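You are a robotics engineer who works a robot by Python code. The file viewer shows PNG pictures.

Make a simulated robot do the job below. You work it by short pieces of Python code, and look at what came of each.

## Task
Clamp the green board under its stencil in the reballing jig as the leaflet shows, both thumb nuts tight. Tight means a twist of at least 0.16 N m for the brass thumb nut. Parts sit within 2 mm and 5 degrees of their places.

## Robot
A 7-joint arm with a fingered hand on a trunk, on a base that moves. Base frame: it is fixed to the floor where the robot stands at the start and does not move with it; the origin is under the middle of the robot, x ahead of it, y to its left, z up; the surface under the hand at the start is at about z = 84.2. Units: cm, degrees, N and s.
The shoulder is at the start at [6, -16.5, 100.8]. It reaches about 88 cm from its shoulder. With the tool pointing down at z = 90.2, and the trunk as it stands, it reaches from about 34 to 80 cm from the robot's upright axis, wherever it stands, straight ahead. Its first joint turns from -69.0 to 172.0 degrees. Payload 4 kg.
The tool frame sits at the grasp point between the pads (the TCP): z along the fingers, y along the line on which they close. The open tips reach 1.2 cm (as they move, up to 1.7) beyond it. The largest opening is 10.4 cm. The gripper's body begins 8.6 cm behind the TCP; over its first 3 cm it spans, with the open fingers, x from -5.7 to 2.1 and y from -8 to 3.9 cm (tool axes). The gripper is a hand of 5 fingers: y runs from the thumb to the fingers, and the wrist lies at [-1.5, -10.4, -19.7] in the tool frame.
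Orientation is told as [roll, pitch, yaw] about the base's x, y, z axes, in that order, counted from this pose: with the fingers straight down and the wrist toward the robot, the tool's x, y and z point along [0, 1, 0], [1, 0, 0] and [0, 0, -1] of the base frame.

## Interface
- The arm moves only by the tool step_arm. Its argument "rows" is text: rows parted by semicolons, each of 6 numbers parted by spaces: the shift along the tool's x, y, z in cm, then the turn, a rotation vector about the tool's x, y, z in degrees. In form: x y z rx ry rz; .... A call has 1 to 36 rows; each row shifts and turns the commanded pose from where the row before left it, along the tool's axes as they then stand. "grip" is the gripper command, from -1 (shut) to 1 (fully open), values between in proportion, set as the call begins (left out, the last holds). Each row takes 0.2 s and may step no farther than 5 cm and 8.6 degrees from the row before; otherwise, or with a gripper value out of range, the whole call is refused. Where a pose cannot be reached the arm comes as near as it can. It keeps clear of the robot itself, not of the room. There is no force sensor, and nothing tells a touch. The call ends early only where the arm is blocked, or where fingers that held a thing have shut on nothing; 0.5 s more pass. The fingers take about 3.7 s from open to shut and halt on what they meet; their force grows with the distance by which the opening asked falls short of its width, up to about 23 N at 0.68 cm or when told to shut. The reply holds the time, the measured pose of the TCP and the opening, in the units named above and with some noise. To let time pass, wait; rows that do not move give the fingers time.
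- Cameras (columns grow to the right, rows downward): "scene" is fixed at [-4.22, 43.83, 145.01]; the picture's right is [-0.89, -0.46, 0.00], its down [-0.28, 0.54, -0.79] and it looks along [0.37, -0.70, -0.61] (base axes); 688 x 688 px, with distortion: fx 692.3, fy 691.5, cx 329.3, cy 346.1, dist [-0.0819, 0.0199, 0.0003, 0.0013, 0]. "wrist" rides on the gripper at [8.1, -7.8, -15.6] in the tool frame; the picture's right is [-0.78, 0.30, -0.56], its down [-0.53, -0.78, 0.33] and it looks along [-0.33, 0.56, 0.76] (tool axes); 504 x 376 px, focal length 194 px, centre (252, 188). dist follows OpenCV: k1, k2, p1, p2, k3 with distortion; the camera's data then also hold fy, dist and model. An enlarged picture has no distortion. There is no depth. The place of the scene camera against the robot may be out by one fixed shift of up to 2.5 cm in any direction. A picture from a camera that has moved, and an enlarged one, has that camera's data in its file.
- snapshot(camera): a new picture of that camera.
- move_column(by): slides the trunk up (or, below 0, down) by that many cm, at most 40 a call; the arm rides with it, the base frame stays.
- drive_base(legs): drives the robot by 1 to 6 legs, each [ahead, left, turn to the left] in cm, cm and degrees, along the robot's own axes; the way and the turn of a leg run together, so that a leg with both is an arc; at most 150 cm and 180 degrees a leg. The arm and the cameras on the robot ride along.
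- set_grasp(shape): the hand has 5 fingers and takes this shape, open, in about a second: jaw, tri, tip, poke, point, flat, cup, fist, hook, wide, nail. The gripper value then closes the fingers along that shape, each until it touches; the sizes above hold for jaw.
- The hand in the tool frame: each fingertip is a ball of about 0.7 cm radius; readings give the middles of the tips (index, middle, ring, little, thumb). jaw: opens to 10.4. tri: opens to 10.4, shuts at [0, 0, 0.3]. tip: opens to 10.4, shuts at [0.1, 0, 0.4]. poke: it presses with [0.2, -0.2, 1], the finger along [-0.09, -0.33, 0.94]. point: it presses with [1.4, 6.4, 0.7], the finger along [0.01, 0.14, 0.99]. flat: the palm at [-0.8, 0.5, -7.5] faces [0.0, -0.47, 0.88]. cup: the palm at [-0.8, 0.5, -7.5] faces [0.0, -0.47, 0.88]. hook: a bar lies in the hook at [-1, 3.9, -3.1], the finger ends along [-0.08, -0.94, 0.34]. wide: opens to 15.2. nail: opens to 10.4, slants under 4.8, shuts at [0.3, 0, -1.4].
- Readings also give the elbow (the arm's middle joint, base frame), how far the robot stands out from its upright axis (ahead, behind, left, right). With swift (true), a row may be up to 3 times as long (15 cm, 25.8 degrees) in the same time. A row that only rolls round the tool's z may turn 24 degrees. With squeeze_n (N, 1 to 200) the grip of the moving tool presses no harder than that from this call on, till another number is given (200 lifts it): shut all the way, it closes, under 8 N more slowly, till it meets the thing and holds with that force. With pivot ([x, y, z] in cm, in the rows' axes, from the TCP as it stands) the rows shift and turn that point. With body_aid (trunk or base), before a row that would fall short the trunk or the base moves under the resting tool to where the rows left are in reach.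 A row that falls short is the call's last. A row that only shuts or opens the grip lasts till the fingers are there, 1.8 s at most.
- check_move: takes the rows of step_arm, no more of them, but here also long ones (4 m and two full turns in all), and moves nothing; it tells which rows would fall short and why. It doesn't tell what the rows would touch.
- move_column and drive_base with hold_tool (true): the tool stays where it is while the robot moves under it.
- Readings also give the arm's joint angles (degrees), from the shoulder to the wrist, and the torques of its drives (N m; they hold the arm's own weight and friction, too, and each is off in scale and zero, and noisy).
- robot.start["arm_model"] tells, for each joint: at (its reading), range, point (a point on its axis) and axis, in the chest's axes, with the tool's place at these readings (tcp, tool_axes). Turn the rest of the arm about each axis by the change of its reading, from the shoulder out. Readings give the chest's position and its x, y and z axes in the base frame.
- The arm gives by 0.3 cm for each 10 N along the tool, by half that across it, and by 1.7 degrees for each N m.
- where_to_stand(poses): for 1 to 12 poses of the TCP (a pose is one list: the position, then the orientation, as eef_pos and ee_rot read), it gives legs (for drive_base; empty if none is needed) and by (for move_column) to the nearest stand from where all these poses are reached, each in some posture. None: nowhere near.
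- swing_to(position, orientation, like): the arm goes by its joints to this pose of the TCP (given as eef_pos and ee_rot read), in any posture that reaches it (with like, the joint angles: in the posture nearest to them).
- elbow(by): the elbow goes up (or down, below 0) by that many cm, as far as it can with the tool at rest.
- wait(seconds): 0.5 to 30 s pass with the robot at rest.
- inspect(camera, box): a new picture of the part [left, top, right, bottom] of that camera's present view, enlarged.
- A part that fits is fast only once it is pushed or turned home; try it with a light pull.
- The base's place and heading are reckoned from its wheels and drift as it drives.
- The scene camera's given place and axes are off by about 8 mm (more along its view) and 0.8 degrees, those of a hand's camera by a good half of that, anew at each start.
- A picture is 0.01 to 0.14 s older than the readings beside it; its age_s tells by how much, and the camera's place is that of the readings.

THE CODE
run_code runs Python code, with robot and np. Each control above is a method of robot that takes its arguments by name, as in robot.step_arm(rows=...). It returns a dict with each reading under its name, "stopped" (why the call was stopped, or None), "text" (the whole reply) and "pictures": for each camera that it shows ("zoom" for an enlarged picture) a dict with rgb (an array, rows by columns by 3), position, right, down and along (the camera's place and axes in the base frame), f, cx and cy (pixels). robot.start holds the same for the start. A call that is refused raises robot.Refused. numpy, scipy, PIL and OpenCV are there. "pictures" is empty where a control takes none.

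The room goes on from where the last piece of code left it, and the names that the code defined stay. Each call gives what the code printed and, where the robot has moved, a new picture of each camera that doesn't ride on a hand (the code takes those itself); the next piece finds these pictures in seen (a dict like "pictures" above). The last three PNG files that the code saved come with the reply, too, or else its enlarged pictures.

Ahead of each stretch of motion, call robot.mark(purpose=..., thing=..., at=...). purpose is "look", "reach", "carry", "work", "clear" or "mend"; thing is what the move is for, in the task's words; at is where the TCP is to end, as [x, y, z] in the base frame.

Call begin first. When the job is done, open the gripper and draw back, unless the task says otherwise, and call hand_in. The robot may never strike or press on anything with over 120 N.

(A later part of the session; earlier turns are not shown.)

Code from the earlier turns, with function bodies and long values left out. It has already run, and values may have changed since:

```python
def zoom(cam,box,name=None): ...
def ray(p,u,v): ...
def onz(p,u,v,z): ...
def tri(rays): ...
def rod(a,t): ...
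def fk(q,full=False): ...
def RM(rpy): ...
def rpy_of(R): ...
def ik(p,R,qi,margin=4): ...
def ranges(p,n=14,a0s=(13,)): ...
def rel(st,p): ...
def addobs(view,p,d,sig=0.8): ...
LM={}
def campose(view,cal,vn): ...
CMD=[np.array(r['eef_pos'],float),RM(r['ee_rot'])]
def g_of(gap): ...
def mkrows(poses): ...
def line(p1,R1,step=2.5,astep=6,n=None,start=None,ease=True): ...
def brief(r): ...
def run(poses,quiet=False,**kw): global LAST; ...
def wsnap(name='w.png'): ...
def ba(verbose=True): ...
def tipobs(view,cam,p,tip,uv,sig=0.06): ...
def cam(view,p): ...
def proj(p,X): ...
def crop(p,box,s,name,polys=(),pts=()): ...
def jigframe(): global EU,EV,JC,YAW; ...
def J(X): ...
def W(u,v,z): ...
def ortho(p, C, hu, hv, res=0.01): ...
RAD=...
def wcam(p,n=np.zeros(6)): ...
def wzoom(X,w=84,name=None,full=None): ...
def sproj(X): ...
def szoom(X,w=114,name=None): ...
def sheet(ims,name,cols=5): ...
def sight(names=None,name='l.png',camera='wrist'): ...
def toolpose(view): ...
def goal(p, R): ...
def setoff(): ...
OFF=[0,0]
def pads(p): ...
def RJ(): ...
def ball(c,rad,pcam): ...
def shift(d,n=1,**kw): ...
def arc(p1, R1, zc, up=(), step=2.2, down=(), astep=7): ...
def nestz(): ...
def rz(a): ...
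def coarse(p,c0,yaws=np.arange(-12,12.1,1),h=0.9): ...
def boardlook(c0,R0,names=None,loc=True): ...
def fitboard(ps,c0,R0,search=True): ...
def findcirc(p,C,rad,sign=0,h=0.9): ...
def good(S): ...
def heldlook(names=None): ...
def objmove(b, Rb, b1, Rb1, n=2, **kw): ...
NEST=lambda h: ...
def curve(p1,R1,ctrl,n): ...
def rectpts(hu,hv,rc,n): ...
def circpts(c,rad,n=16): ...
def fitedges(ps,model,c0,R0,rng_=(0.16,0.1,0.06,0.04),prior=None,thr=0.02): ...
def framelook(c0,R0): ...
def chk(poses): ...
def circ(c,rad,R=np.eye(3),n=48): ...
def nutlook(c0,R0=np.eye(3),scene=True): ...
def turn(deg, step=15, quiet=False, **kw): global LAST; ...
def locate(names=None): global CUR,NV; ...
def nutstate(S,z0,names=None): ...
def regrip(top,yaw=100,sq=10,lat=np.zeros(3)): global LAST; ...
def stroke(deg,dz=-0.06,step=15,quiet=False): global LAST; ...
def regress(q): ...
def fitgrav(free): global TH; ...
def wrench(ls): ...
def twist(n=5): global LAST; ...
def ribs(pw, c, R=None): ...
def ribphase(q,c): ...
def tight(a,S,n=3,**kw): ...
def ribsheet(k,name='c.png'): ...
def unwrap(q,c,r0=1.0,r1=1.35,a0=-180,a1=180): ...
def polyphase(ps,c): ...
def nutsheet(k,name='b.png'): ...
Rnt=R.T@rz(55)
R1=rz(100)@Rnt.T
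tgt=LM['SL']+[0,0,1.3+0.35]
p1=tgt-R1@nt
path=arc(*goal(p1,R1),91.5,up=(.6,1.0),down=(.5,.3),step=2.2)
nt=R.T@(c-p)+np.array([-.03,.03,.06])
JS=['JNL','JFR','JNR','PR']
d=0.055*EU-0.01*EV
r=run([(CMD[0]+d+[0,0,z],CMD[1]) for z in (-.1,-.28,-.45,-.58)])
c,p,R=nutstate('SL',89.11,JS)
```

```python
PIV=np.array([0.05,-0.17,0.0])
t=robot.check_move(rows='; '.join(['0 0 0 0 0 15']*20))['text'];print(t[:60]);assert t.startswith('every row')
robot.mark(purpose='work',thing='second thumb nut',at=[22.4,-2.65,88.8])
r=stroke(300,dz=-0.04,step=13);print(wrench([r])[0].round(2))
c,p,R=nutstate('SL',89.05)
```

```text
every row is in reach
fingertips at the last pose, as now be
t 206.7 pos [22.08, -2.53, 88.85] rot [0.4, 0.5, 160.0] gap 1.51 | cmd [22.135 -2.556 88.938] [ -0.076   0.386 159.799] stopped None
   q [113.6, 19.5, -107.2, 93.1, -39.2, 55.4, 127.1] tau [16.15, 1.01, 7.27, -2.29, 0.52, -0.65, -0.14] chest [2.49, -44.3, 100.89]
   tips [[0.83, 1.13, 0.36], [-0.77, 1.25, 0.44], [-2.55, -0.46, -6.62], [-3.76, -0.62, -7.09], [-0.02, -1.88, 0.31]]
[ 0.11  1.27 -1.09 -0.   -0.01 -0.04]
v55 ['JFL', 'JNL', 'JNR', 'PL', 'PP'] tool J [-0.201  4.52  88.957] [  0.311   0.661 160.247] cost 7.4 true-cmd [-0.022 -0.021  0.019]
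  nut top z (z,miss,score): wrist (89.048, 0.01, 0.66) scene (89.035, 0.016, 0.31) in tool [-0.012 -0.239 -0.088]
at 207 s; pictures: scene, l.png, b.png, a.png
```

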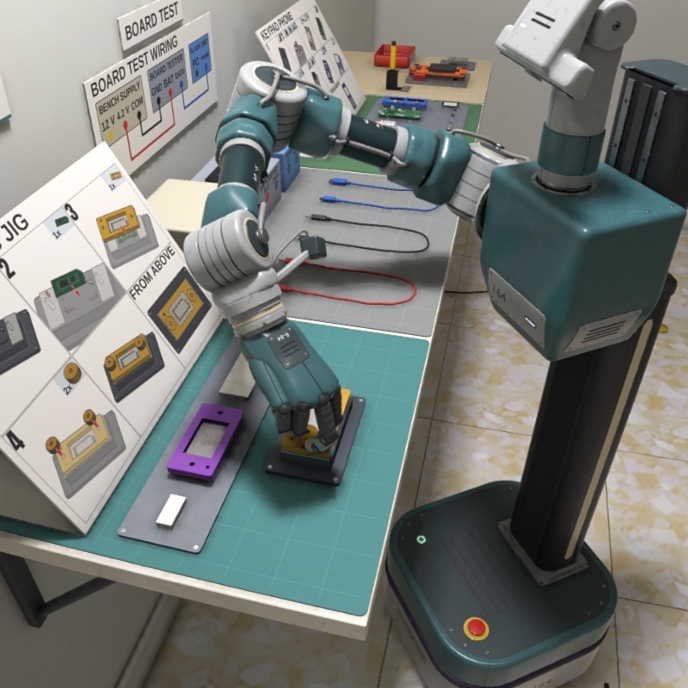

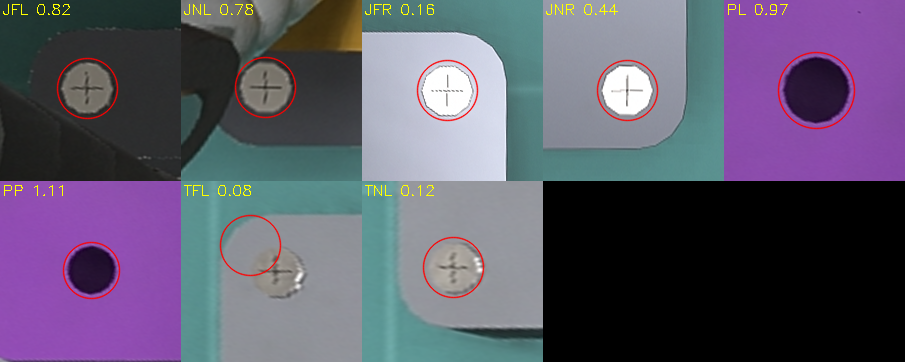

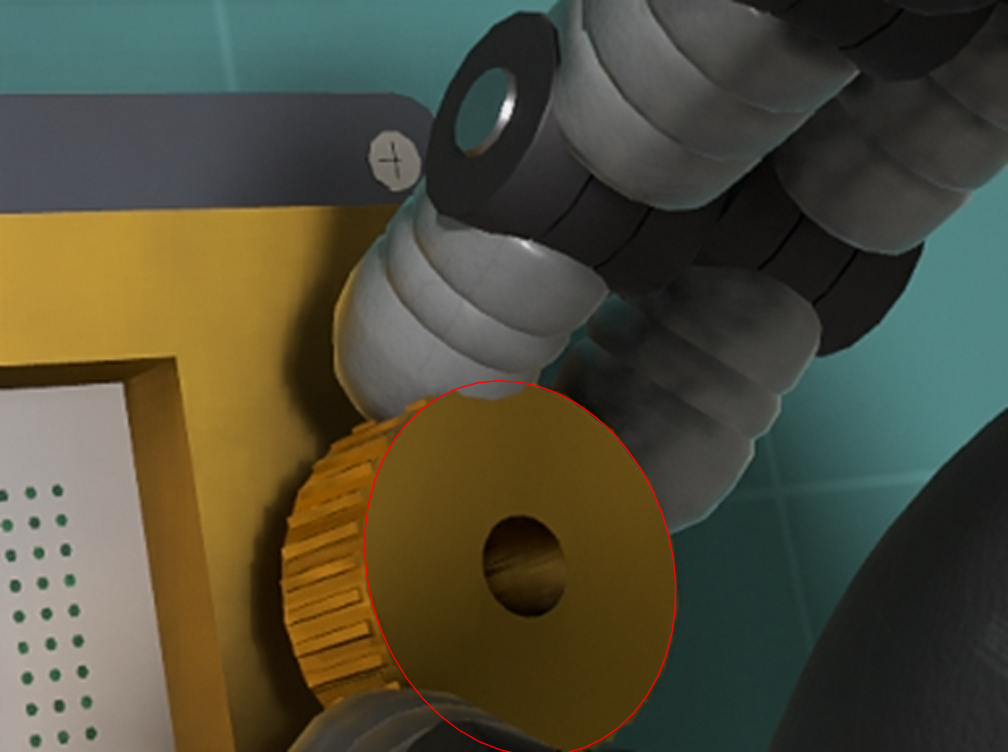

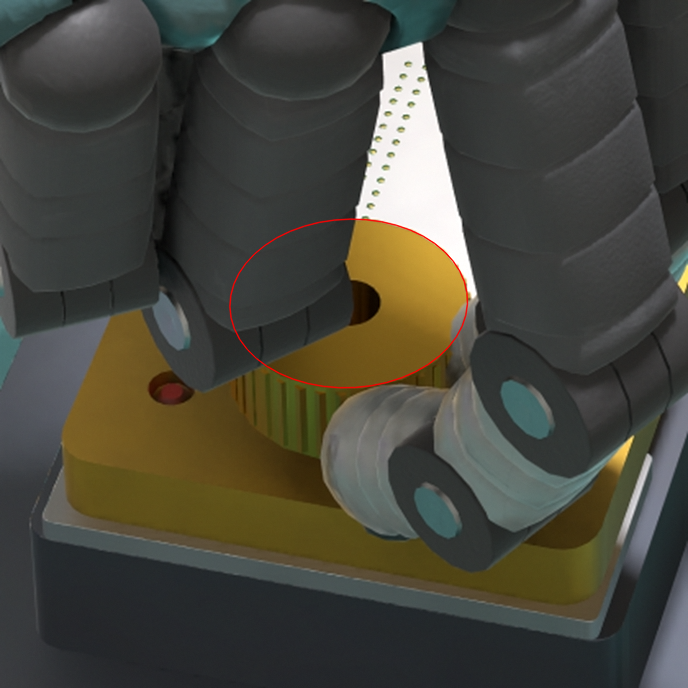

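```python
for k in ('TFL','TNL'): RAD.pop(k)
old=PIV.copy();PIV=np.array([0.08,0.0,0.0]);lat=CMD[1]@(old-PIV);lat[2]=0
top=89.045
for i in range(3):
    regrip(top-0.04,yaw=110,lat=lat if i==0 else np.zeros(3))
    if i==0:
        t=robot.check_move(rows='; '.join(['0 0 0 0 0 15']*22))['text'];assert t.startswith('every row'),t
        c,p,R=nutstate('SL',top);assert np.abs(R.T@(c-p)-[.08,0,-.08]).max()<0.22
    shift([0,0,0],grip=-1,squeeze_n=8,quiet=True)
    r=stroke(330,dz=-0.07);print(wrench([r])[0].round(2))
    c,p,R=nutstate('SL',top-0.092)
    assert abs(top-c[2]-0.092)<0.06,c
    top=top-0.092
print(top)
```

```text
t 212.8 pos [22.34, -2.76, 88.98] rot [-0.7, 0.3, 110.3] gap 3.3 | cmd [22.352 -2.634 89.045] [ -0.344   0.191 110.   ] stopped None
   q [105.8, 26.3, -93.1, 112.6, -94.1, 56.0, -148.8] tau [14.75, 1.24, 7.76, -1.62, -0.37, -0.72, -0.12] chest [2.49, -44.27, 100.96]
   tips [[0.91, 2.4, 0.4], [-0.79, 2.34, 0.46], [-2.48, -0.68, -5.67], [-3.56, -0.8, -6.29], [-0.02, -2.48, 0.33]]
v56 ['JNL', 'JFR', 'PR'] tool J [-0.003  4.338 88.945] [ -0.541   0.532 110.237] cost 2.6 true-cmd [-0.004 -0.072 -0.1  ]
  nut top z (z,miss,score): wrist (89.045, 0.0, 0.83) scene (88.608, 0.171, 0.04) in tool [-0.015  0.058 -0.1  ]
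t 219.4 pos [22.36, -2.67, 88.68] rot [0.0, 0.2, 140.1] gap 1.59 | cmd [22.328 -2.6   88.975] [ -0.202   0.338 140.   ] stopped None
   q [122.5, 20.9, -116.4, 102.2, -42.8, 38.9, 148.2] tau [15.12, 0.83, 6.52, -2.66, 0.32, -0.52, -0.13] chest [2.52, -44.28, 100.93]
   tips [[0.88, 1.41, 0.43], [-0.84, 1.49, 0.32], [-2.61, -0.43, -6.57], [-3.68, -0.58, -7.1], [-0.08, -1.58, 0.34]]
[-0.66  0.11 -1.   -0.   -0.01 -0.02]
v57 ['JNL', 'JFR', 'JNR', 'PL', 'PR', 'PP'] tool J [ 0.013  4.36  88.764] [  0.073   0.374 140.105] cost 6.7 true-cmd [ 0.031 -0.08  -0.211]
  nut top z (z,miss,score): wrist (88.927, 0.003, 0.95) scene (88.316, 0.343, 0.02) in tool [-0.015  0.035 -0.163]
t 225.5 pos [22.38, -2.76, 88.7] rot [-0.5, 0.2, 110.6] gap 3.42 | cmd [22.352 -2.634 88.953] [ -0.344   0.191 110.   ] stopped None
   q [105.9, 26.5, -93.7, 112.6, -94.0, 55.2, -149.2] tau [15.55, 0.95, 8.26, -1.63, -0.17, -0.48, -0.1] chest [2.57, -44.26, 101.02]
   tips [[0.9, 2.38, 0.39], [-0.89, 2.37, 0.37], [-2.46, -0.69, -5.45], [-3.68, -0.97, -6.19], [0.0, -2.46, 0.33]]
t 232.1 pos [22.29, -2.58, 88.67] rot [-0.2, 0.2, 140.2] gap 1.76 | cmd [22.328 -2.6   88.883] [ -0.202   0.338 140.   ] stopped None
   q [123.9, 20.2, -118.5, 102.2, -39.8, 37.6, 145.6] tau [15.22, 1.82, 8.02, -4.19, 0.52, -0.96, -0.15] chest [2.59, -44.27, 100.99]
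   tips [[0.95, 1.34, 0.41], [-0.98, 1.51, 0.39], [-2.48, -0.46, -6.59], [-3.7, -0.5, -7.2], [-0.07, -1.61, 0.17]]
[0.07 1.11 2.22 0.   0.01 0.02]
v58 ['JNL', 'JFR', 'JNR', 'PL', 'PR', 'PP'] tool J [ 0.065  4.41  88.625] [ -0.198   0.365 140.325] cost 4.3 true-cmd [ 0.068 -0.019 -0.258]
  nut top z (z,miss,score): wrist (88.848, 0.002, 0.94) scene (89.323, 0.214, 0.02) in tool [ 0.055  0.025 -0.223]
t 237.9 pos [22.34, -2.6, 88.75] rot [-0.7, 0.3, 110.5] gap 3.54 | cmd [22.352 -2.634 88.861] [ -0.344   0.191 110.   ] stopped None
   q [107.4, 26.1, -95.2, 112.5, -93.4, 54.1, -148.9] tau [15.31, 1.03, 7.33, -1.64, -0.2, -0.67, -0.15] chest [2.59, -44.27, 100.97]
   tips [[0.96, 2.46, 0.38], [-0.87, 2.39, 0.33], [-2.51, -0.68, -5.46], [-3.67, -0.9, -6.21], [0.02, -2.47, 0.31]]
t 244.7 pos [22.31, -2.74, 88.7] rot [0.2, 0.3, 140.0] gap 1.67 | cmd [22.328 -2.6   88.791] [ -0.202   0.338 140.   ] stopped None
   q [123.7, 20.4, -118.2, 102.3, -40.1, 37.8, 146.2] tau [15.76, 1.84, 6.35, -2.99, 0.19, -0.35, -0.14] chest [2.54, -44.23, 100.78]
   tips [[0.92, 1.4, 0.38], [-0.94, 1.48, 0.44], [-2.61, -0.48, -6.44], [-3.65, -0.54, -7.01], [0.02, -1.61, 0.31]]
[-0.35 -1.76  0.41 -0.   -0.01 -0.03]
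v59 ['JNL', 'JFR', 'JNR', 'PL', 'PR', 'PP'] tool J [ 0.023  4.333 88.629] [  0.215   0.341 140.029] cost 2.0 true-cmd [ 0.046 -0.105 -0.162]
  nut top z (z,miss,score): wrist (88.756, 0.002, 0.88) scene (88.437, 0.641, 0.02) in tool [-0.023  0.063 -0.127]
88.769
at 245 s; pictures: scene, l.png, b.png, a.png
```

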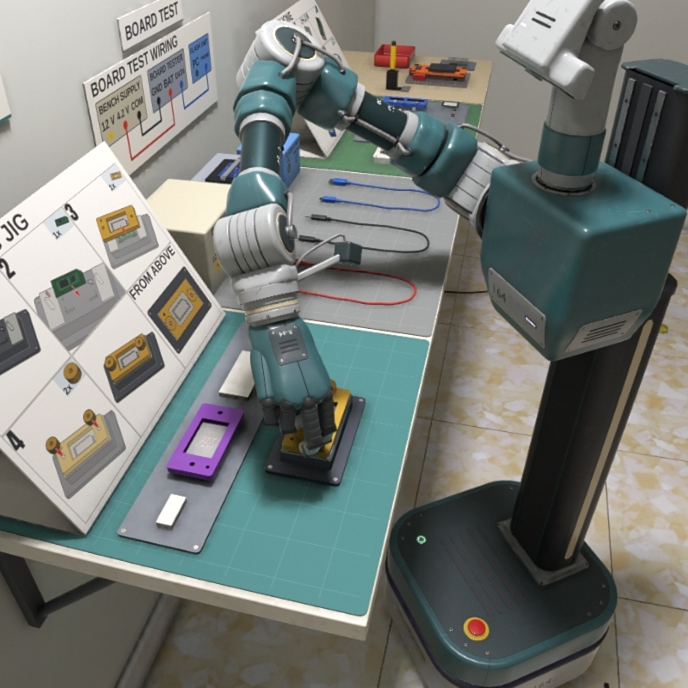

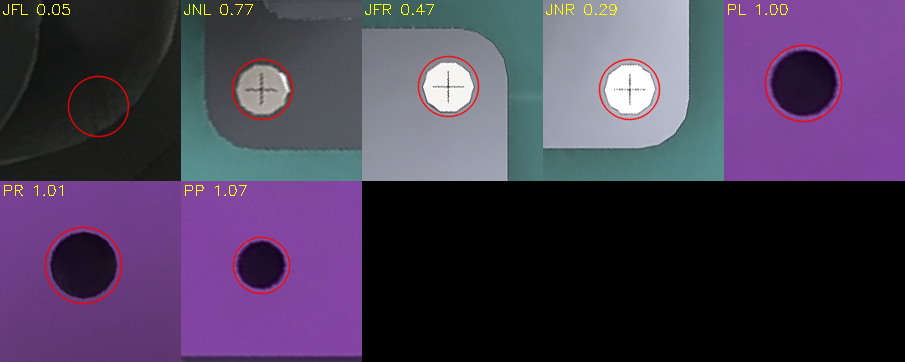

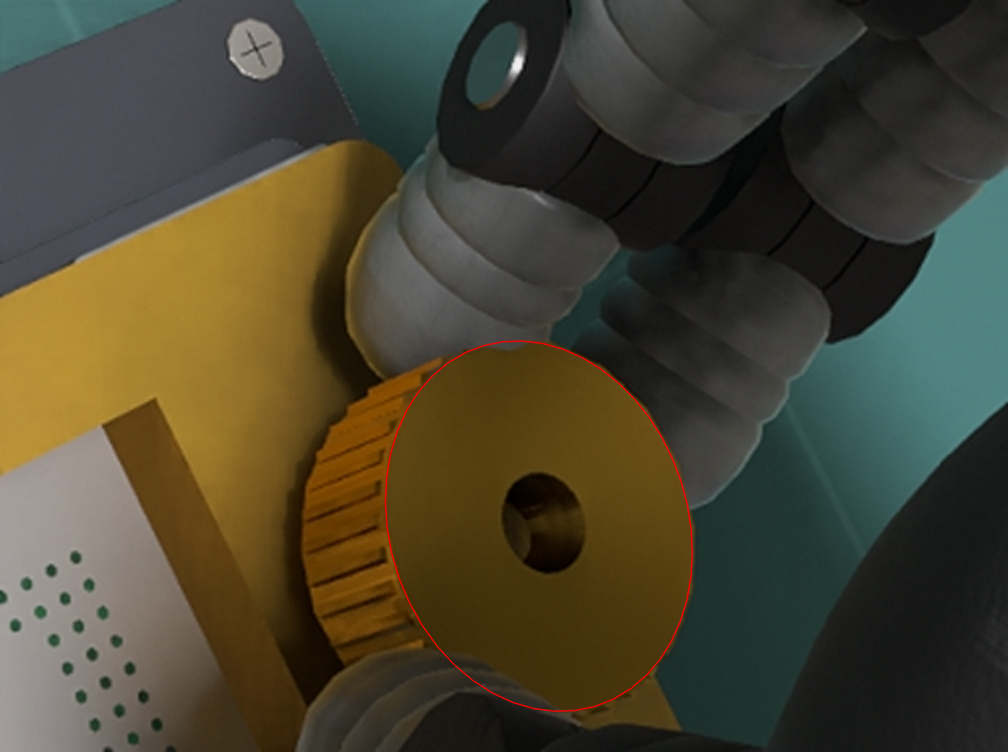

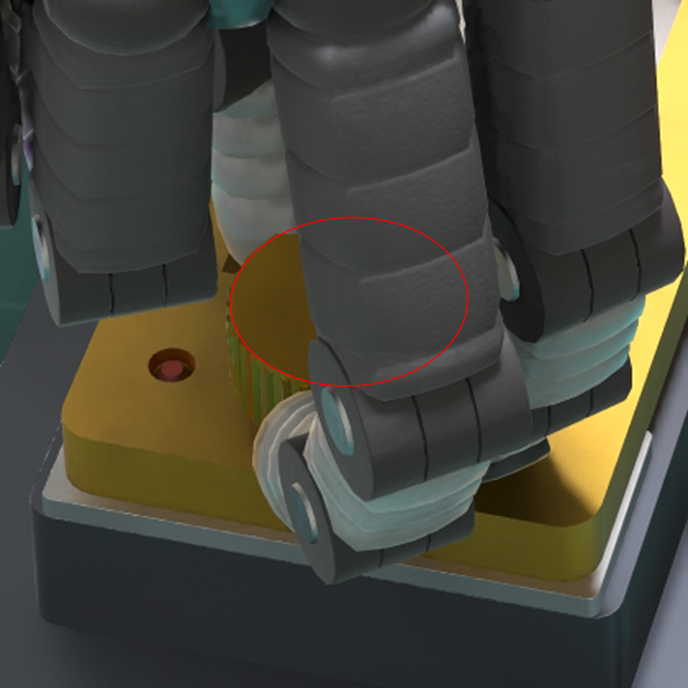

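```python
regrip(88.75,yaw=110)
shift([0,0,0],grip=-1,squeeze_n=9,quiet=True)
r=stroke(170,dz=-0.05);print(wrench([r])[0].round(2))
r=turn(50,9,squeeze_n=16,grip=-1);w=twist(3)
c,p,R=nutstate('SL',88.72)
```

```text
t 250.5 pos [22.3, -2.43, 88.68] rot [-0.6, 0.3, 110.3] gap 3.54 | cmd [22.352 -2.634 88.79 ] [ -0.344   0.191 110.   ] stopped None
   q [105.8, 26.1, -93.6, 112.2, -94.1, 55.5, -149.1] tau [14.82, 0.2, 7.93, -2.0, -0.27, -0.68, -0.16] chest [2.58, -44.26, 100.71]
   tips [[0.91, 2.38, 0.44], [-0.85, 2.34, 0.39], [-2.44, -0.78, -5.55], [-3.6, -0.81, -6.18], [0.03, -2.5, 0.29]]
t 255.3 pos [22.32, -2.69, 88.67] rot [0.5, -0.6, -60.3] gap 1.54 | cmd [22.208 -2.702 88.739] [  0.305  -0.248 -60.   ] stopped None
   q [114.9, -11.9, -109.2, 69.5, -56.0, 115.3, 4.3] tau [14.55, 2.33, 5.8, -2.63, 1.1, 0.88, -0.28] chest [2.53, -44.11, 100.87]
   tips [[1.1, 1.33, 0.35], [-1.01, 1.27, 0.45], [-2.52, -0.52, -6.42], [-3.73, -0.52, -7.01], [0.19, -1.73, 0.19]]
[-4.72  0.92 -0.5   0.    0.01 -0.07]
t 257.1 pos [22.36, -2.7, 88.66] rot [1.1, -0.3, -110.0] gap 1.46 | cmd [22.202 -2.634 88.739] [   0.386    0.074 -109.999] stopped None
   q [105.1, -5.3, -100.0, 61.6, -44.4, 113.7, 50.7] tau [16.79, 1.03, 7.16, -0.64, 1.7, 0.03, -0.15] chest [2.57, -44.11, 100.84]
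   tips [[0.97, 1.06, 0.38], [-0.89, 1.33, 0.36], [-2.52, -0.52, -6.42], [-3.73, -0.52, -7.01], [-0.33, -1.65, 0.24]]
wrench [-4.04  3.13  0.08  0.01 -0.   -0.12] +- 0.033 [-0.18, -0.16, -0.1, -0.05] gap 1.49
v60 ['TFR', 'TNR', 'JFL', 'JFR', 'PR', 'PP'] tool J [-0.175  4.303 88.59 ] [   0.807    0.021 -109.999] cost 2.8 true-cmd [-0.013 -0.147 -0.149]
  nut top z (z,miss,score): wrist (88.679, 0.006, 0.11) scene (88.72, 0.0, 0.72) in tool [ 0.098 -0.179 -0.128]
at 259 s; pictures: scene, l.png, b.png, a.png
```

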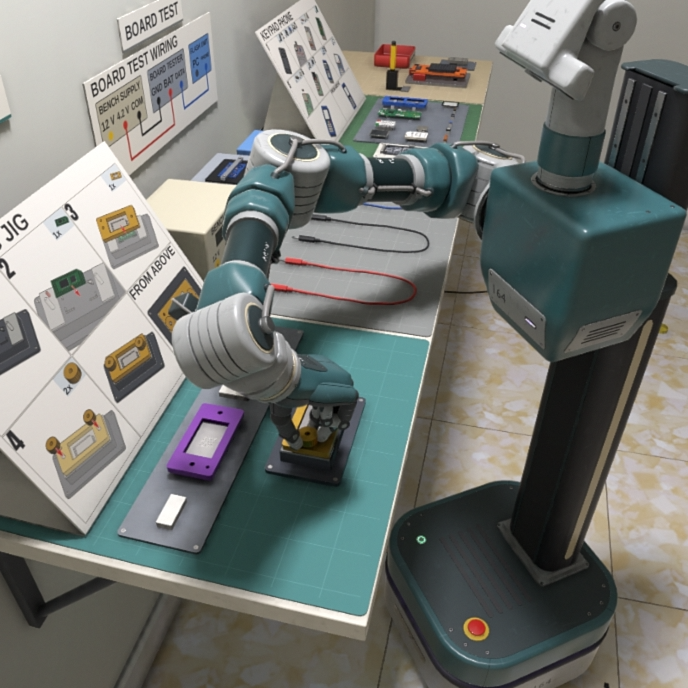

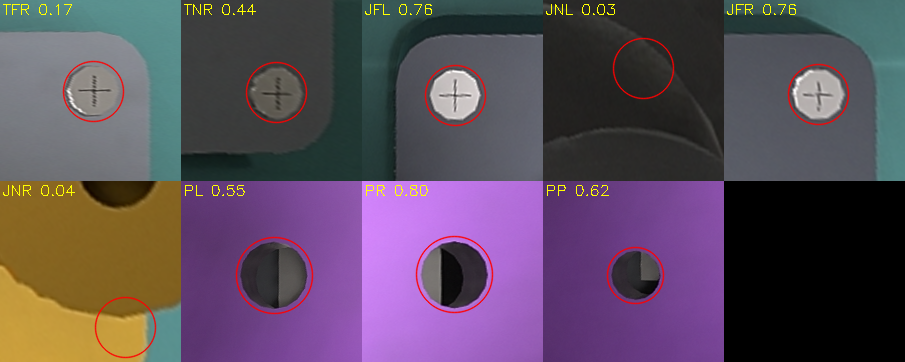

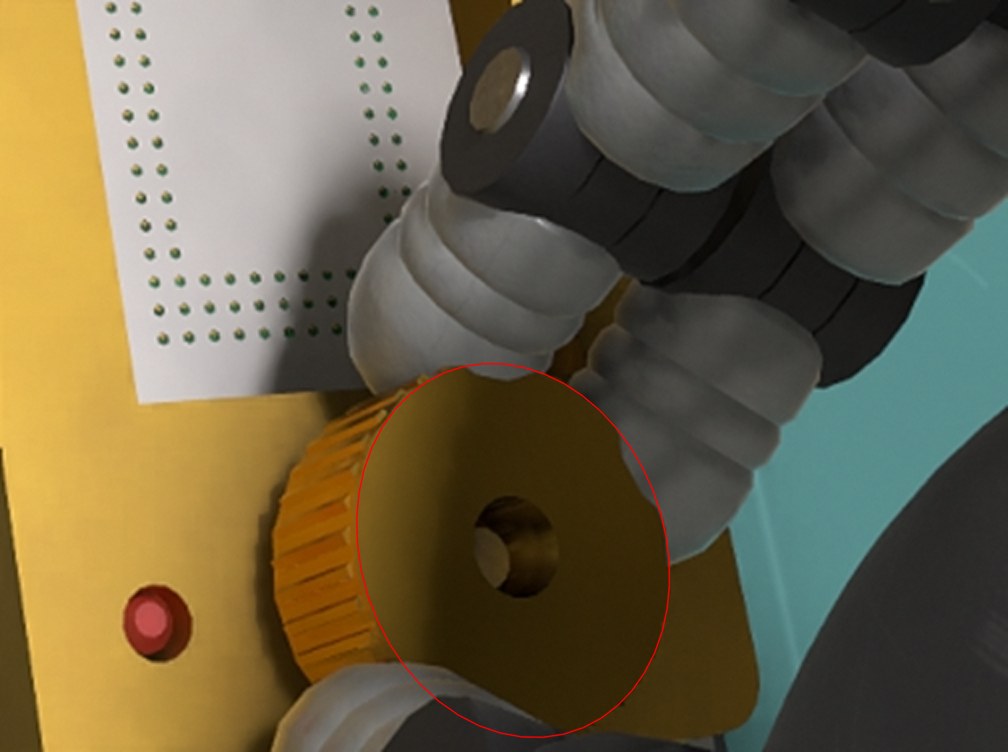

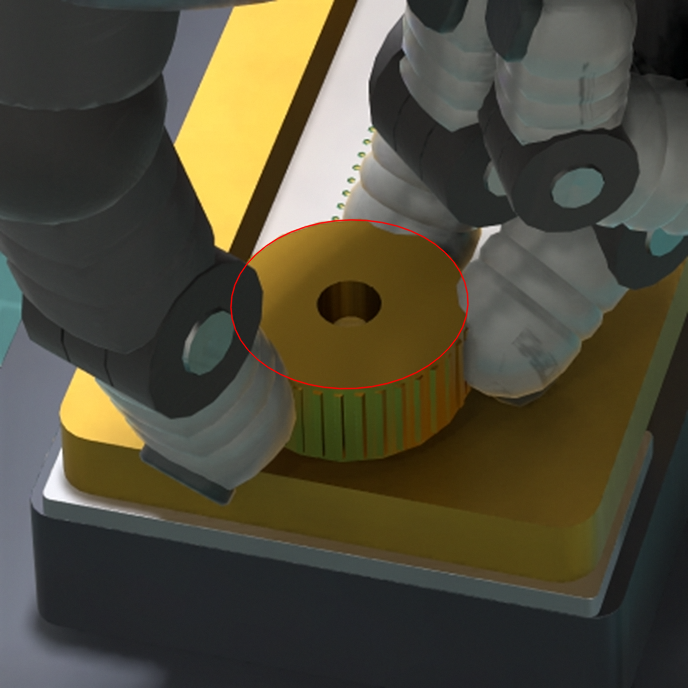

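```python
r=turn(22,8,squeeze_n=18,grip=-1);w=twist(4)
c,p,R=nutstate('SL',88.72);nutsheet(2,'c.png')
```

```text
t 259.7 pos [22.32, -2.71, 88.63] rot [0.6, 0.0, -132.0] gap 1.49 | cmd [22.217 -2.608 88.739] [   0.33     0.214 -131.999] stopped None
   q [104.8, 0.4, -99.8, 65.4, -38.8, 103.0, 68.7] tau [17.47, 0.16, 7.39, -2.03, 1.36, -0.81, -0.31] chest [2.55, -44.21, 100.91]
   tips [[0.98, 1.22, 0.4], [-0.77, 1.28, 0.46], [-2.52, -0.52, -6.42], [-3.73, -0.52, -7.01], [0.0, -1.85, 0.12]]
wrench [ 0.05  6.44  0.02  0.01  0.01 -0.1 ] +- 0.031 [-0.06, -0.09, -0.11, -0.09, -0.1] gap 1.43
v61 ['TNR', 'JFL', 'JNL', 'JFR', 'PP'] tool J [-0.087  4.285 88.596] [   0.508    0.103 -131.957] cost 2.0 true-cmd [ 0.062 -0.169 -0.143]
  nut top z (z,miss,score): wrist (88.677, 0.004, 0.19) scene (88.72, 0.0, 0.84) in tool [-0.042 -0.139 -0.124]
at 262 s; pictures: scene, b.png, a.png, c.png
```

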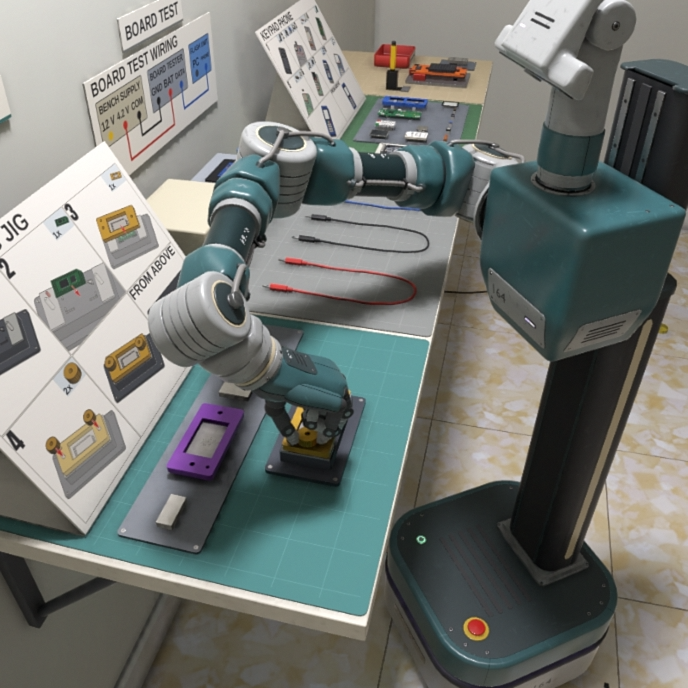

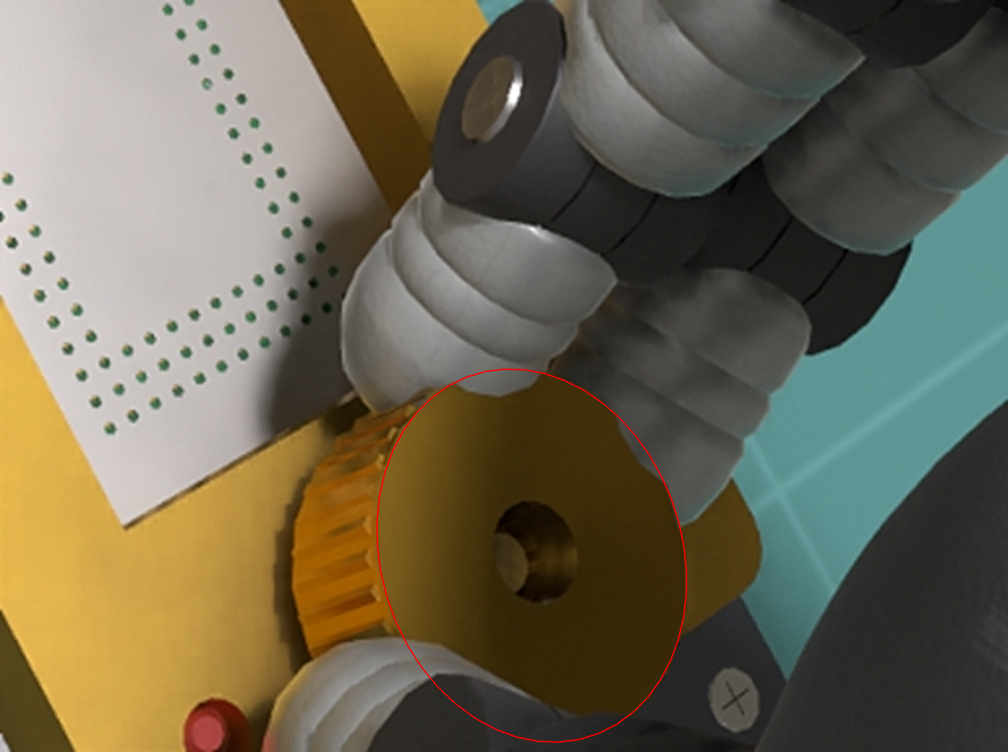

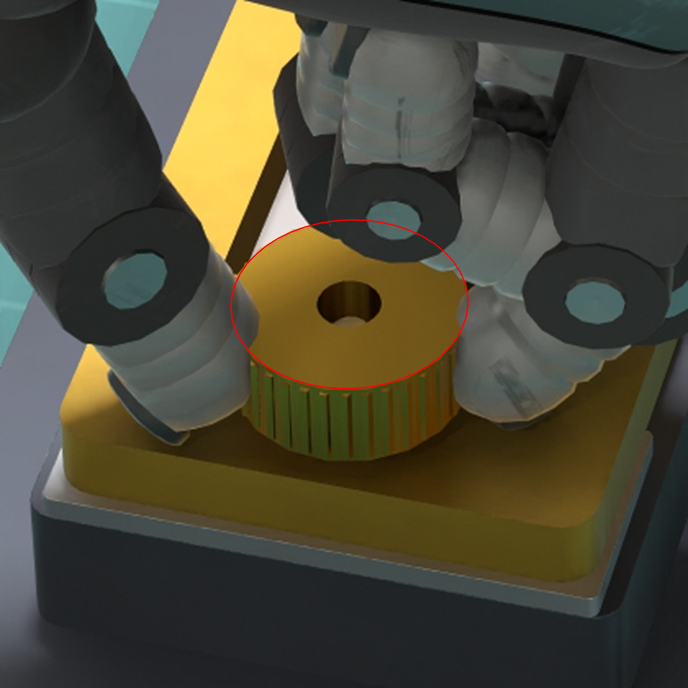

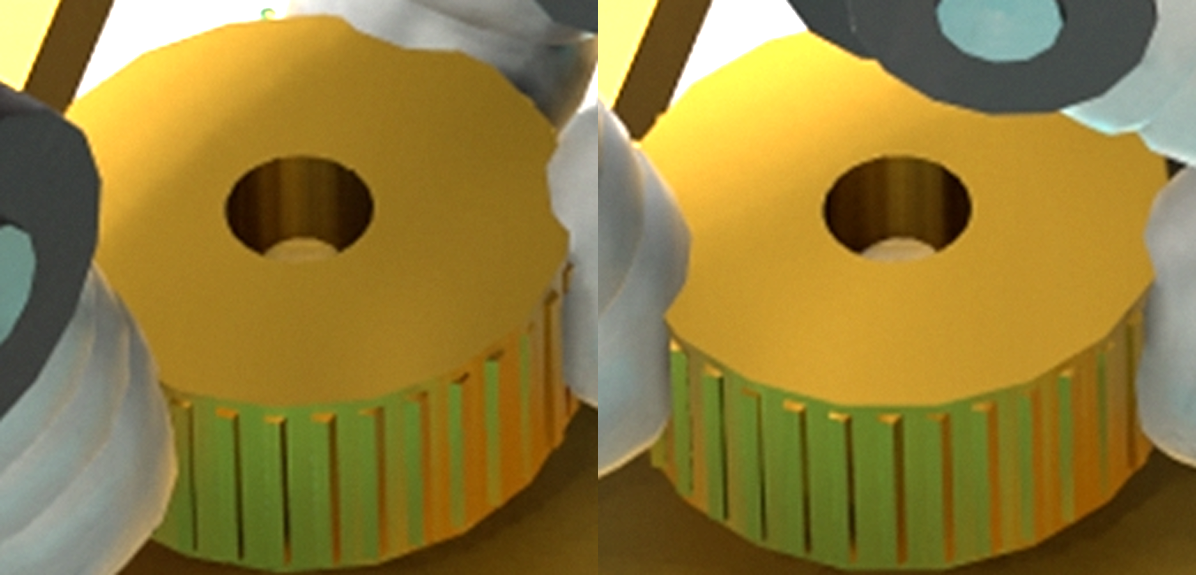

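```python
r=turn(17,6);w=twist(4)
c,p,R=nutstate('SL',88.72);nutsheet(2,'c.png')
```

```text
t 262.7 pos [22.55, -2.89, 88.57] rot [0.8, 0.0, -148.8] gap 1.37 | cmd [22.236 -2.593 88.739] [   0.254    0.301 -148.999] stopped None
   q [105.4, 5.5, -100.3, 70.7, -36.2, 93.1, 82.2] tau [17.66, -0.26, 9.34, -2.59, 1.51, -1.81, -0.34] chest [2.65, -44.36, 100.83]
   tips [[0.92, 1.01, 0.33], [-0.67, 1.5, 0.39], [-2.52, -0.52, -6.42], [-3.73, -0.52, -7.01], [-0.25, -1.57, 0.23]]
wrench [ 1.34  8.58  1.12  0.    0.   -0.17] +- 0.031 [-0.13, -0.15, -0.2, -0.19, -0.19] gap 1.37
v62 ['JFL', 'JNL', 'JFR', 'JNR', 'PP'] tool J [-0.035  4.193 88.635] [   0.7      0.069 -148.512] cost 6.2 true-cmd [ 0.116 -0.261 -0.104]
  nut top z (z,miss,score): wrist (88.678, 0.006, 0.26) scene (88.701, 0.006, 0.16) in tool [-0.183 -0.099 -0.045]
at 265 s; pictures: scene, b.png, a.png, c.png
```

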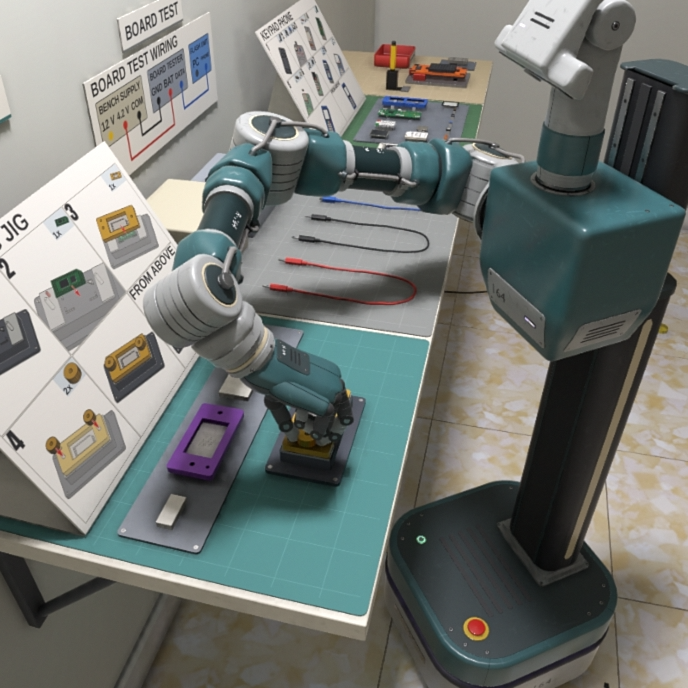

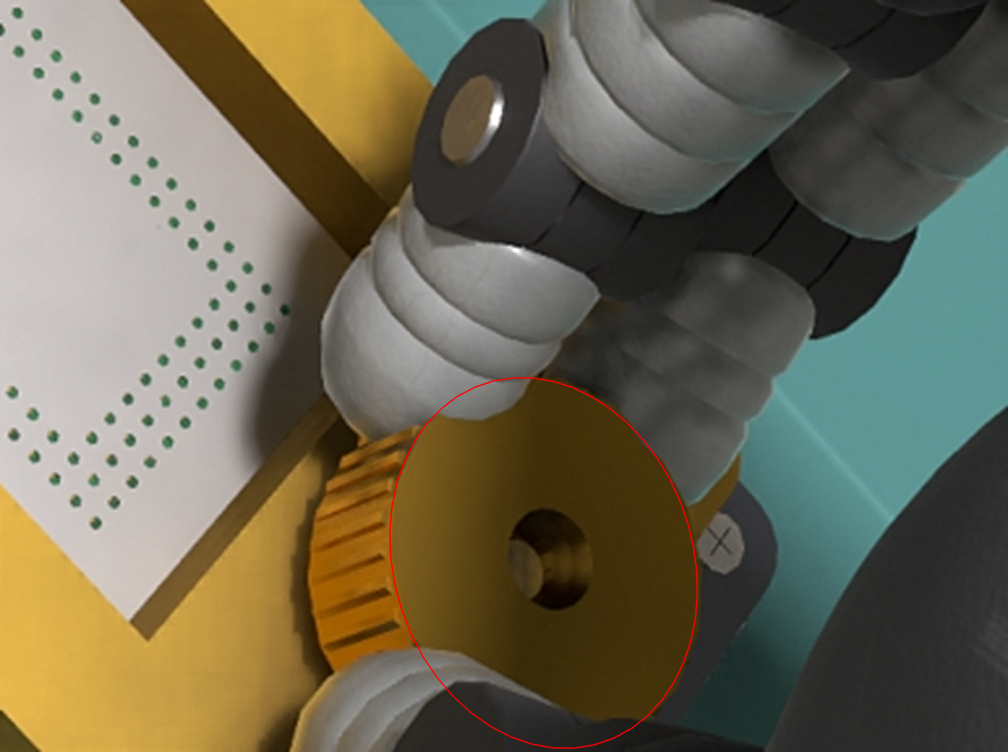

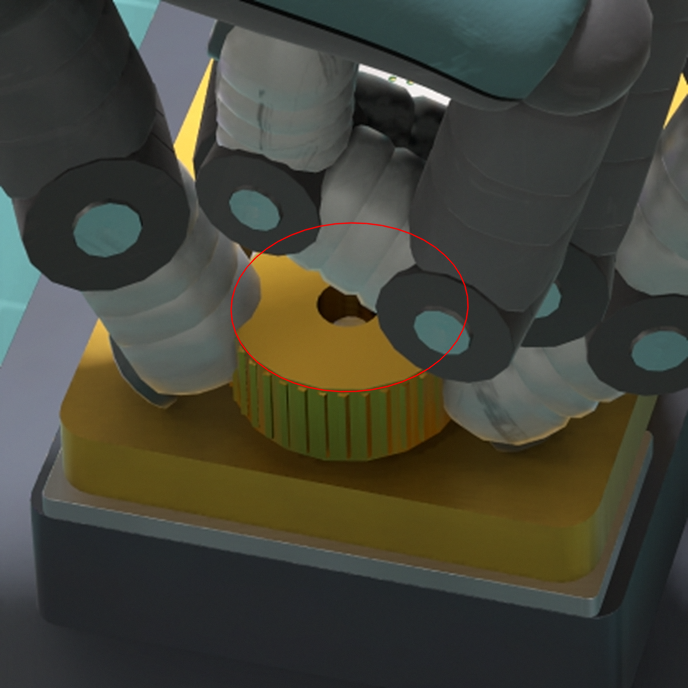

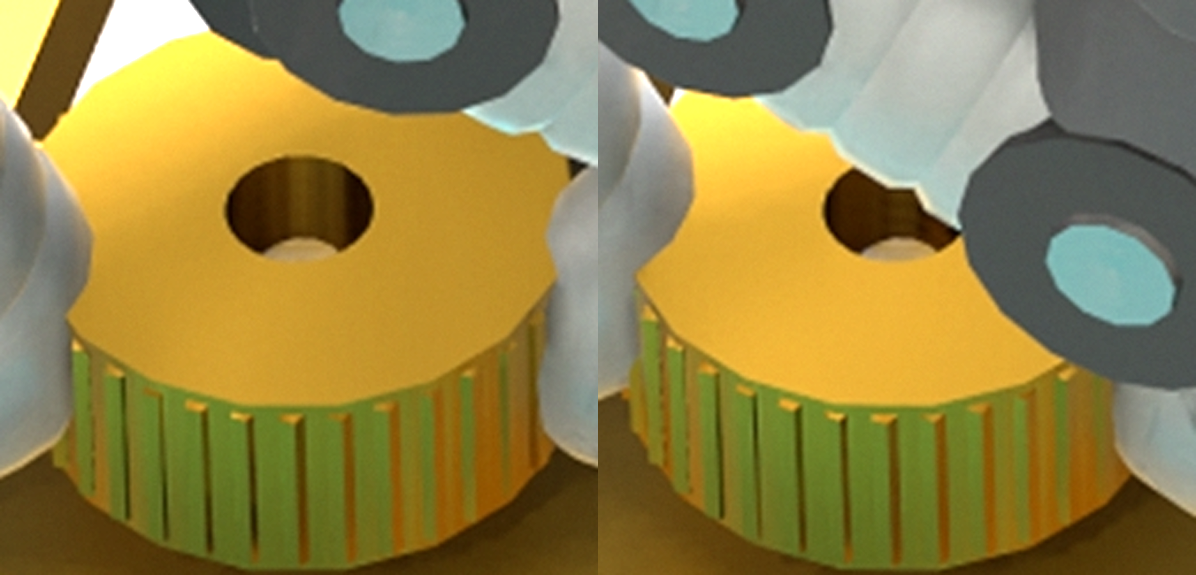

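```python
r=shift([0,0,0],grip=g_of(3.3),squeeze_n=200);w=twist(3)
c,p,R=nutstate('SL',88.72);nutsheet(2,'c.png');print(R.T@(np.r_[LM['SL'][:2],88.72]-p))
```

```text
t 266.2 pos [22.17, -2.66, 88.72] rot [0.4, 0.0, -148.6] gap 3.32 | cmd [22.236 -2.593 88.739] [   0.254    0.301 -148.999] stopped None
   q [105.5, 5.6, -100.2, 70.8, -36.3, 92.8, 82.2] tau [17.6, 2.08, 6.7, -2.01, 0.79, 0.25, -0.18] chest [2.41, -44.16, 100.71]
   tips [[0.9, 2.41, 0.39], [-0.93, 2.39, 0.39], [-2.44, -0.68, -5.65], [-3.68, -0.8, -6.31], [-0.02, -2.54, 0.3]]
wrench [-0.11 -0.05  0.16  0.    0.    0.  ] +- 0.033 [0.03, -0.01, -0.0, -0.01] gap 3.32
v63 ['JFL', 'JNL', 'JFR', 'JNR', 'PP'] tool J [-0.165  4.409 88.661] [   0.493    0.323 -148.708] cost 5.3 true-cmd [-0.062 -0.083 -0.078]
  nut top z (z,miss,score): wrist (88.701, 0.004, 0.23) scene (89.282, 0.118, 0.15) in tool [ 0.061 -0.159 -0.038]
[ 0.061 -0.159 -0.057]
at 268 s; pictures: scene, b.png, a.png, c.png
```

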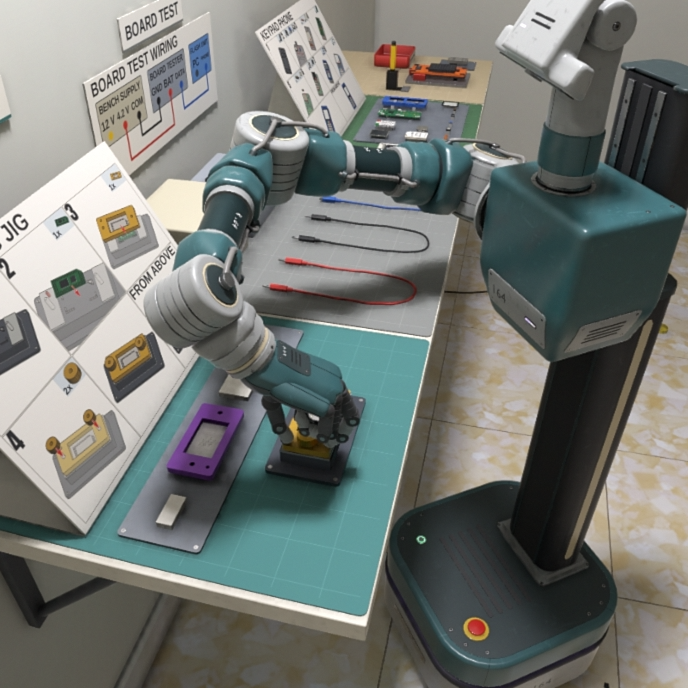

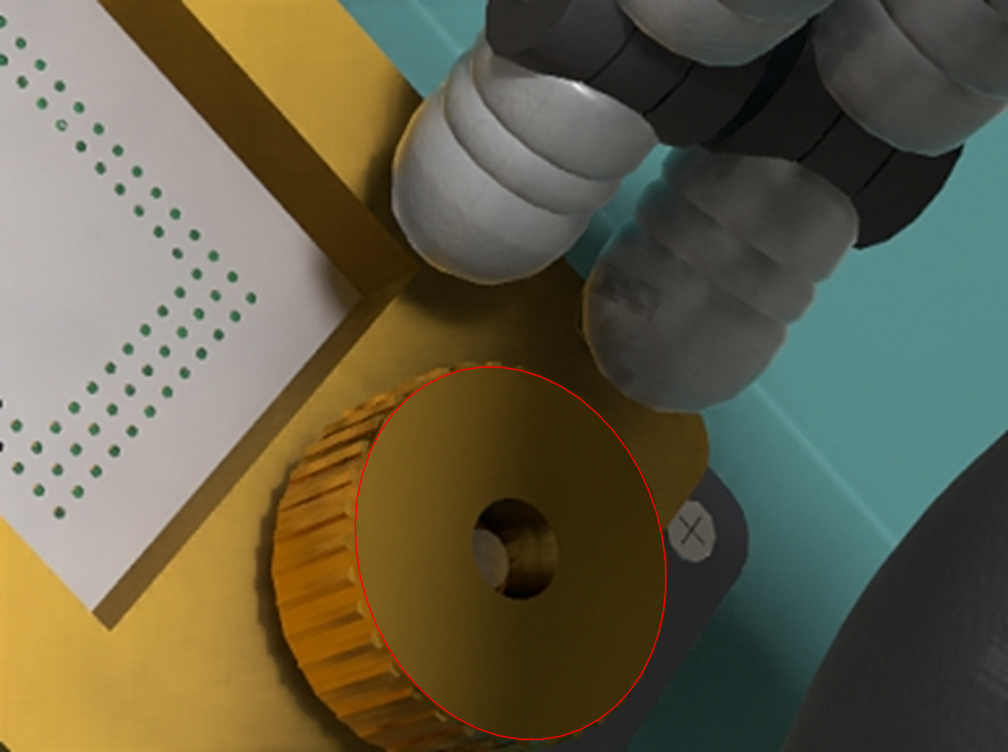

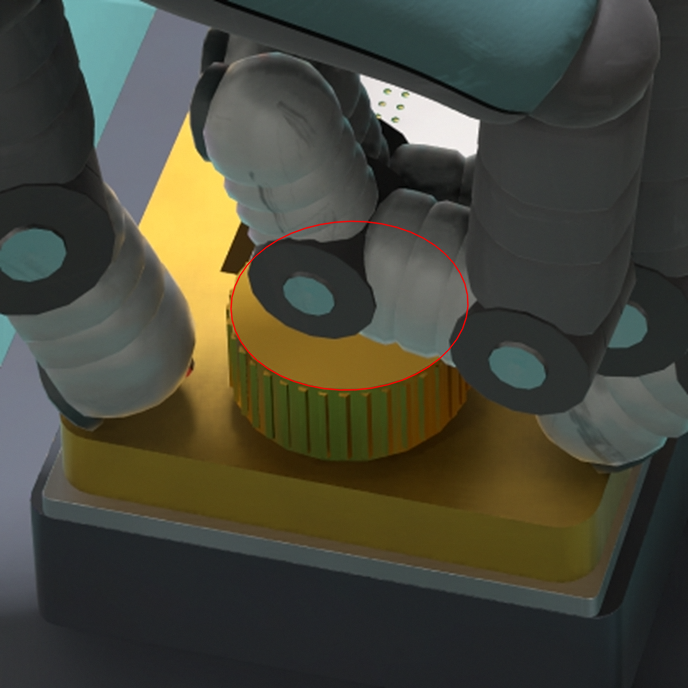

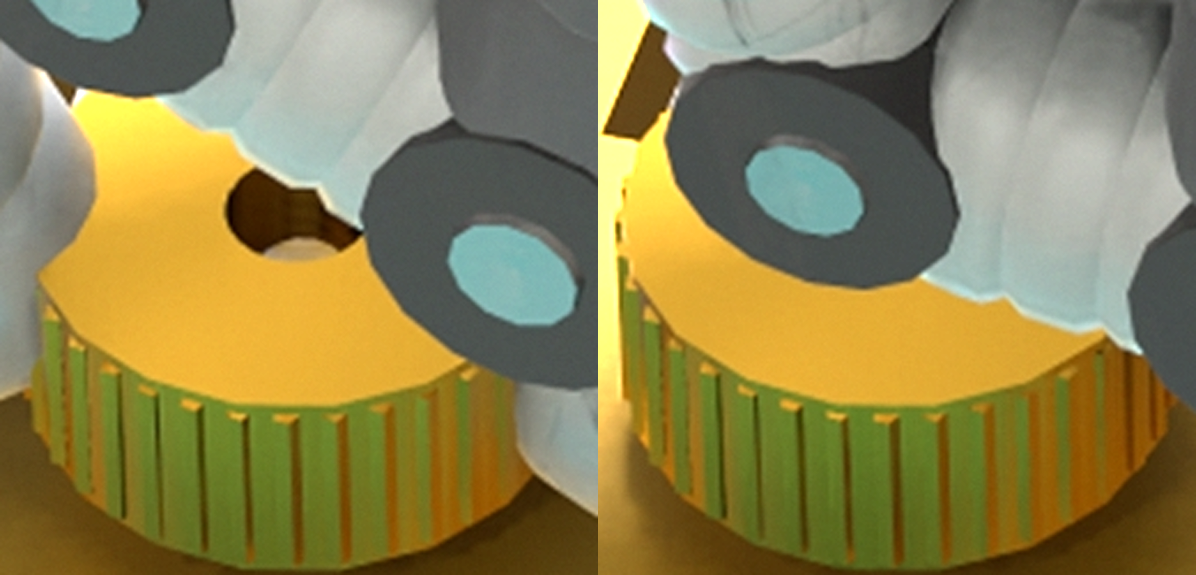

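```python
PIV=np.array([0.14,0.05,0.0])
cn=np.r_[LM['SL'][:2],88.72];off=p-CMD[0]
R1=RM([0,0,-122]);p1=cn-R1@np.array([0.14,0.05,-0.14])-off
robot.mark(purpose='work',thing='second thumb nut',at=p1.round(1).tolist())
r=run(line(p1,R1,n=5));print(wrench([r])[0].round(2))
c,p,R=nutstate('SL',88.72);print(R.T@(cn-p))
r=shift([0,0,0],grip=-1,squeeze_n=16);w=twist(1)
r=turn(28,10);w=twist(4)
c,p,R=nutstate('SL',88.72);nutsheet(2,'c.png')
```

```text
t 269.3 pos [22.21, -2.45, 88.71] rot [0.0, -0.2, -121.6] gap 3.4 | cmd [22.31  -2.446 88.658] [   0.    0. -122.] stopped None
   q [104.1, -2.5, -98.9, 62.5, -41.7, 108.5, 60.1] tau [17.92, 2.44, 5.74, -1.36, 0.61, 0.32, -0.1] chest [2.39, -44.14, 100.71]
   tips [[0.9, 2.41, 0.39], [-0.85, 2.31, 0.29], [-2.51, -0.74, -5.49], [-3.72, -0.74, -6.12], [-0.02, -2.32, 0.32]]
[-0.32  0.11 -0.83 -0.   -0.01 -0.08]
v64 ['TNR', 'JFL', 'JNL', 'JFR', 'PR', 'PP'] tool J [-0.149  4.632 88.509] [  -0.012    0.088 -121.662] cost 2.7 true-cmd [-0.174 -0.009 -0.149]
  nut top z (z,miss,score): wrist (88.693, 0.0, 0.2) scene (88.72, 0.0, 0.84) in tool [ 0.274  0.054 -0.211]
[ 0.274  0.054 -0.211]
t 270.8 pos [22.24, -2.47, 88.69] rot [0.0, -0.2, -121.7] gap 1.9 | cmd [22.31  -2.446 88.658] [   0.    0. -122.] stopped None
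   q [104.1, -2.5, -98.9, 62.6, -41.8, 108.5, 60.2] tau [18.02, 2.11, 6.41, -1.47, 0.66, 0.26, -0.19] chest [2.4, -44.16, 100.71]
   tips [[0.85, 1.52, 0.39], [-0.89, 1.43, 0.33], [-2.52, -0.68, -6.0], [-3.54, -0.76, -6.6], [-0.02, -1.56, 0.23]]
wrench [ 0.15  0.97  0.16 -0.   -0.   -0.02] +- 0.039 [0.01, -0.05] gap 1.88
t 272.3 pos [22.52, -2.68, 88.49] rot [0.5, 0.2, -149.4] gap 1.62 | cmd [22.376 -2.417 88.658] [  -0.    0. -150.] stopped None
   q [104.8, 5.8, -99.6, 70.7, -37.2, 92.8, 82.9] tau [18.44, -0.56, 8.56, -3.13, 1.47, -2.03, -0.18] chest [2.68, -44.27, 100.89]
   tips [[1.14, 1.4, 0.37], [-0.92, 1.61, 0.37], [-2.53, -0.46, -6.66], [-3.69, -0.48, -7.01], [-0.9, -1.38, 0.14]]
wrench [ 1.17  8.58  0.19  0.02  0.02 -0.29] +- 0.031 [-0.36, -0.28, -0.27, -0.26, -0.28] gap 1.45
v65 ['JFL', 'JFR', 'JNR', 'PP'] tool J [ 0.136  4.373 88.528] [   0.597    0.184 -149.284] cost 3.2 true-cmd [ 0.098 -0.223 -0.13 ]
  nut top z (z,miss,score): wrist (88.678, 0.017, 0.27) scene (88.626, 0.316, 0.11) in tool [-0.061  0.118 -0.151]
at 274 s; pictures: scene, b.png, a.png, c.png
```

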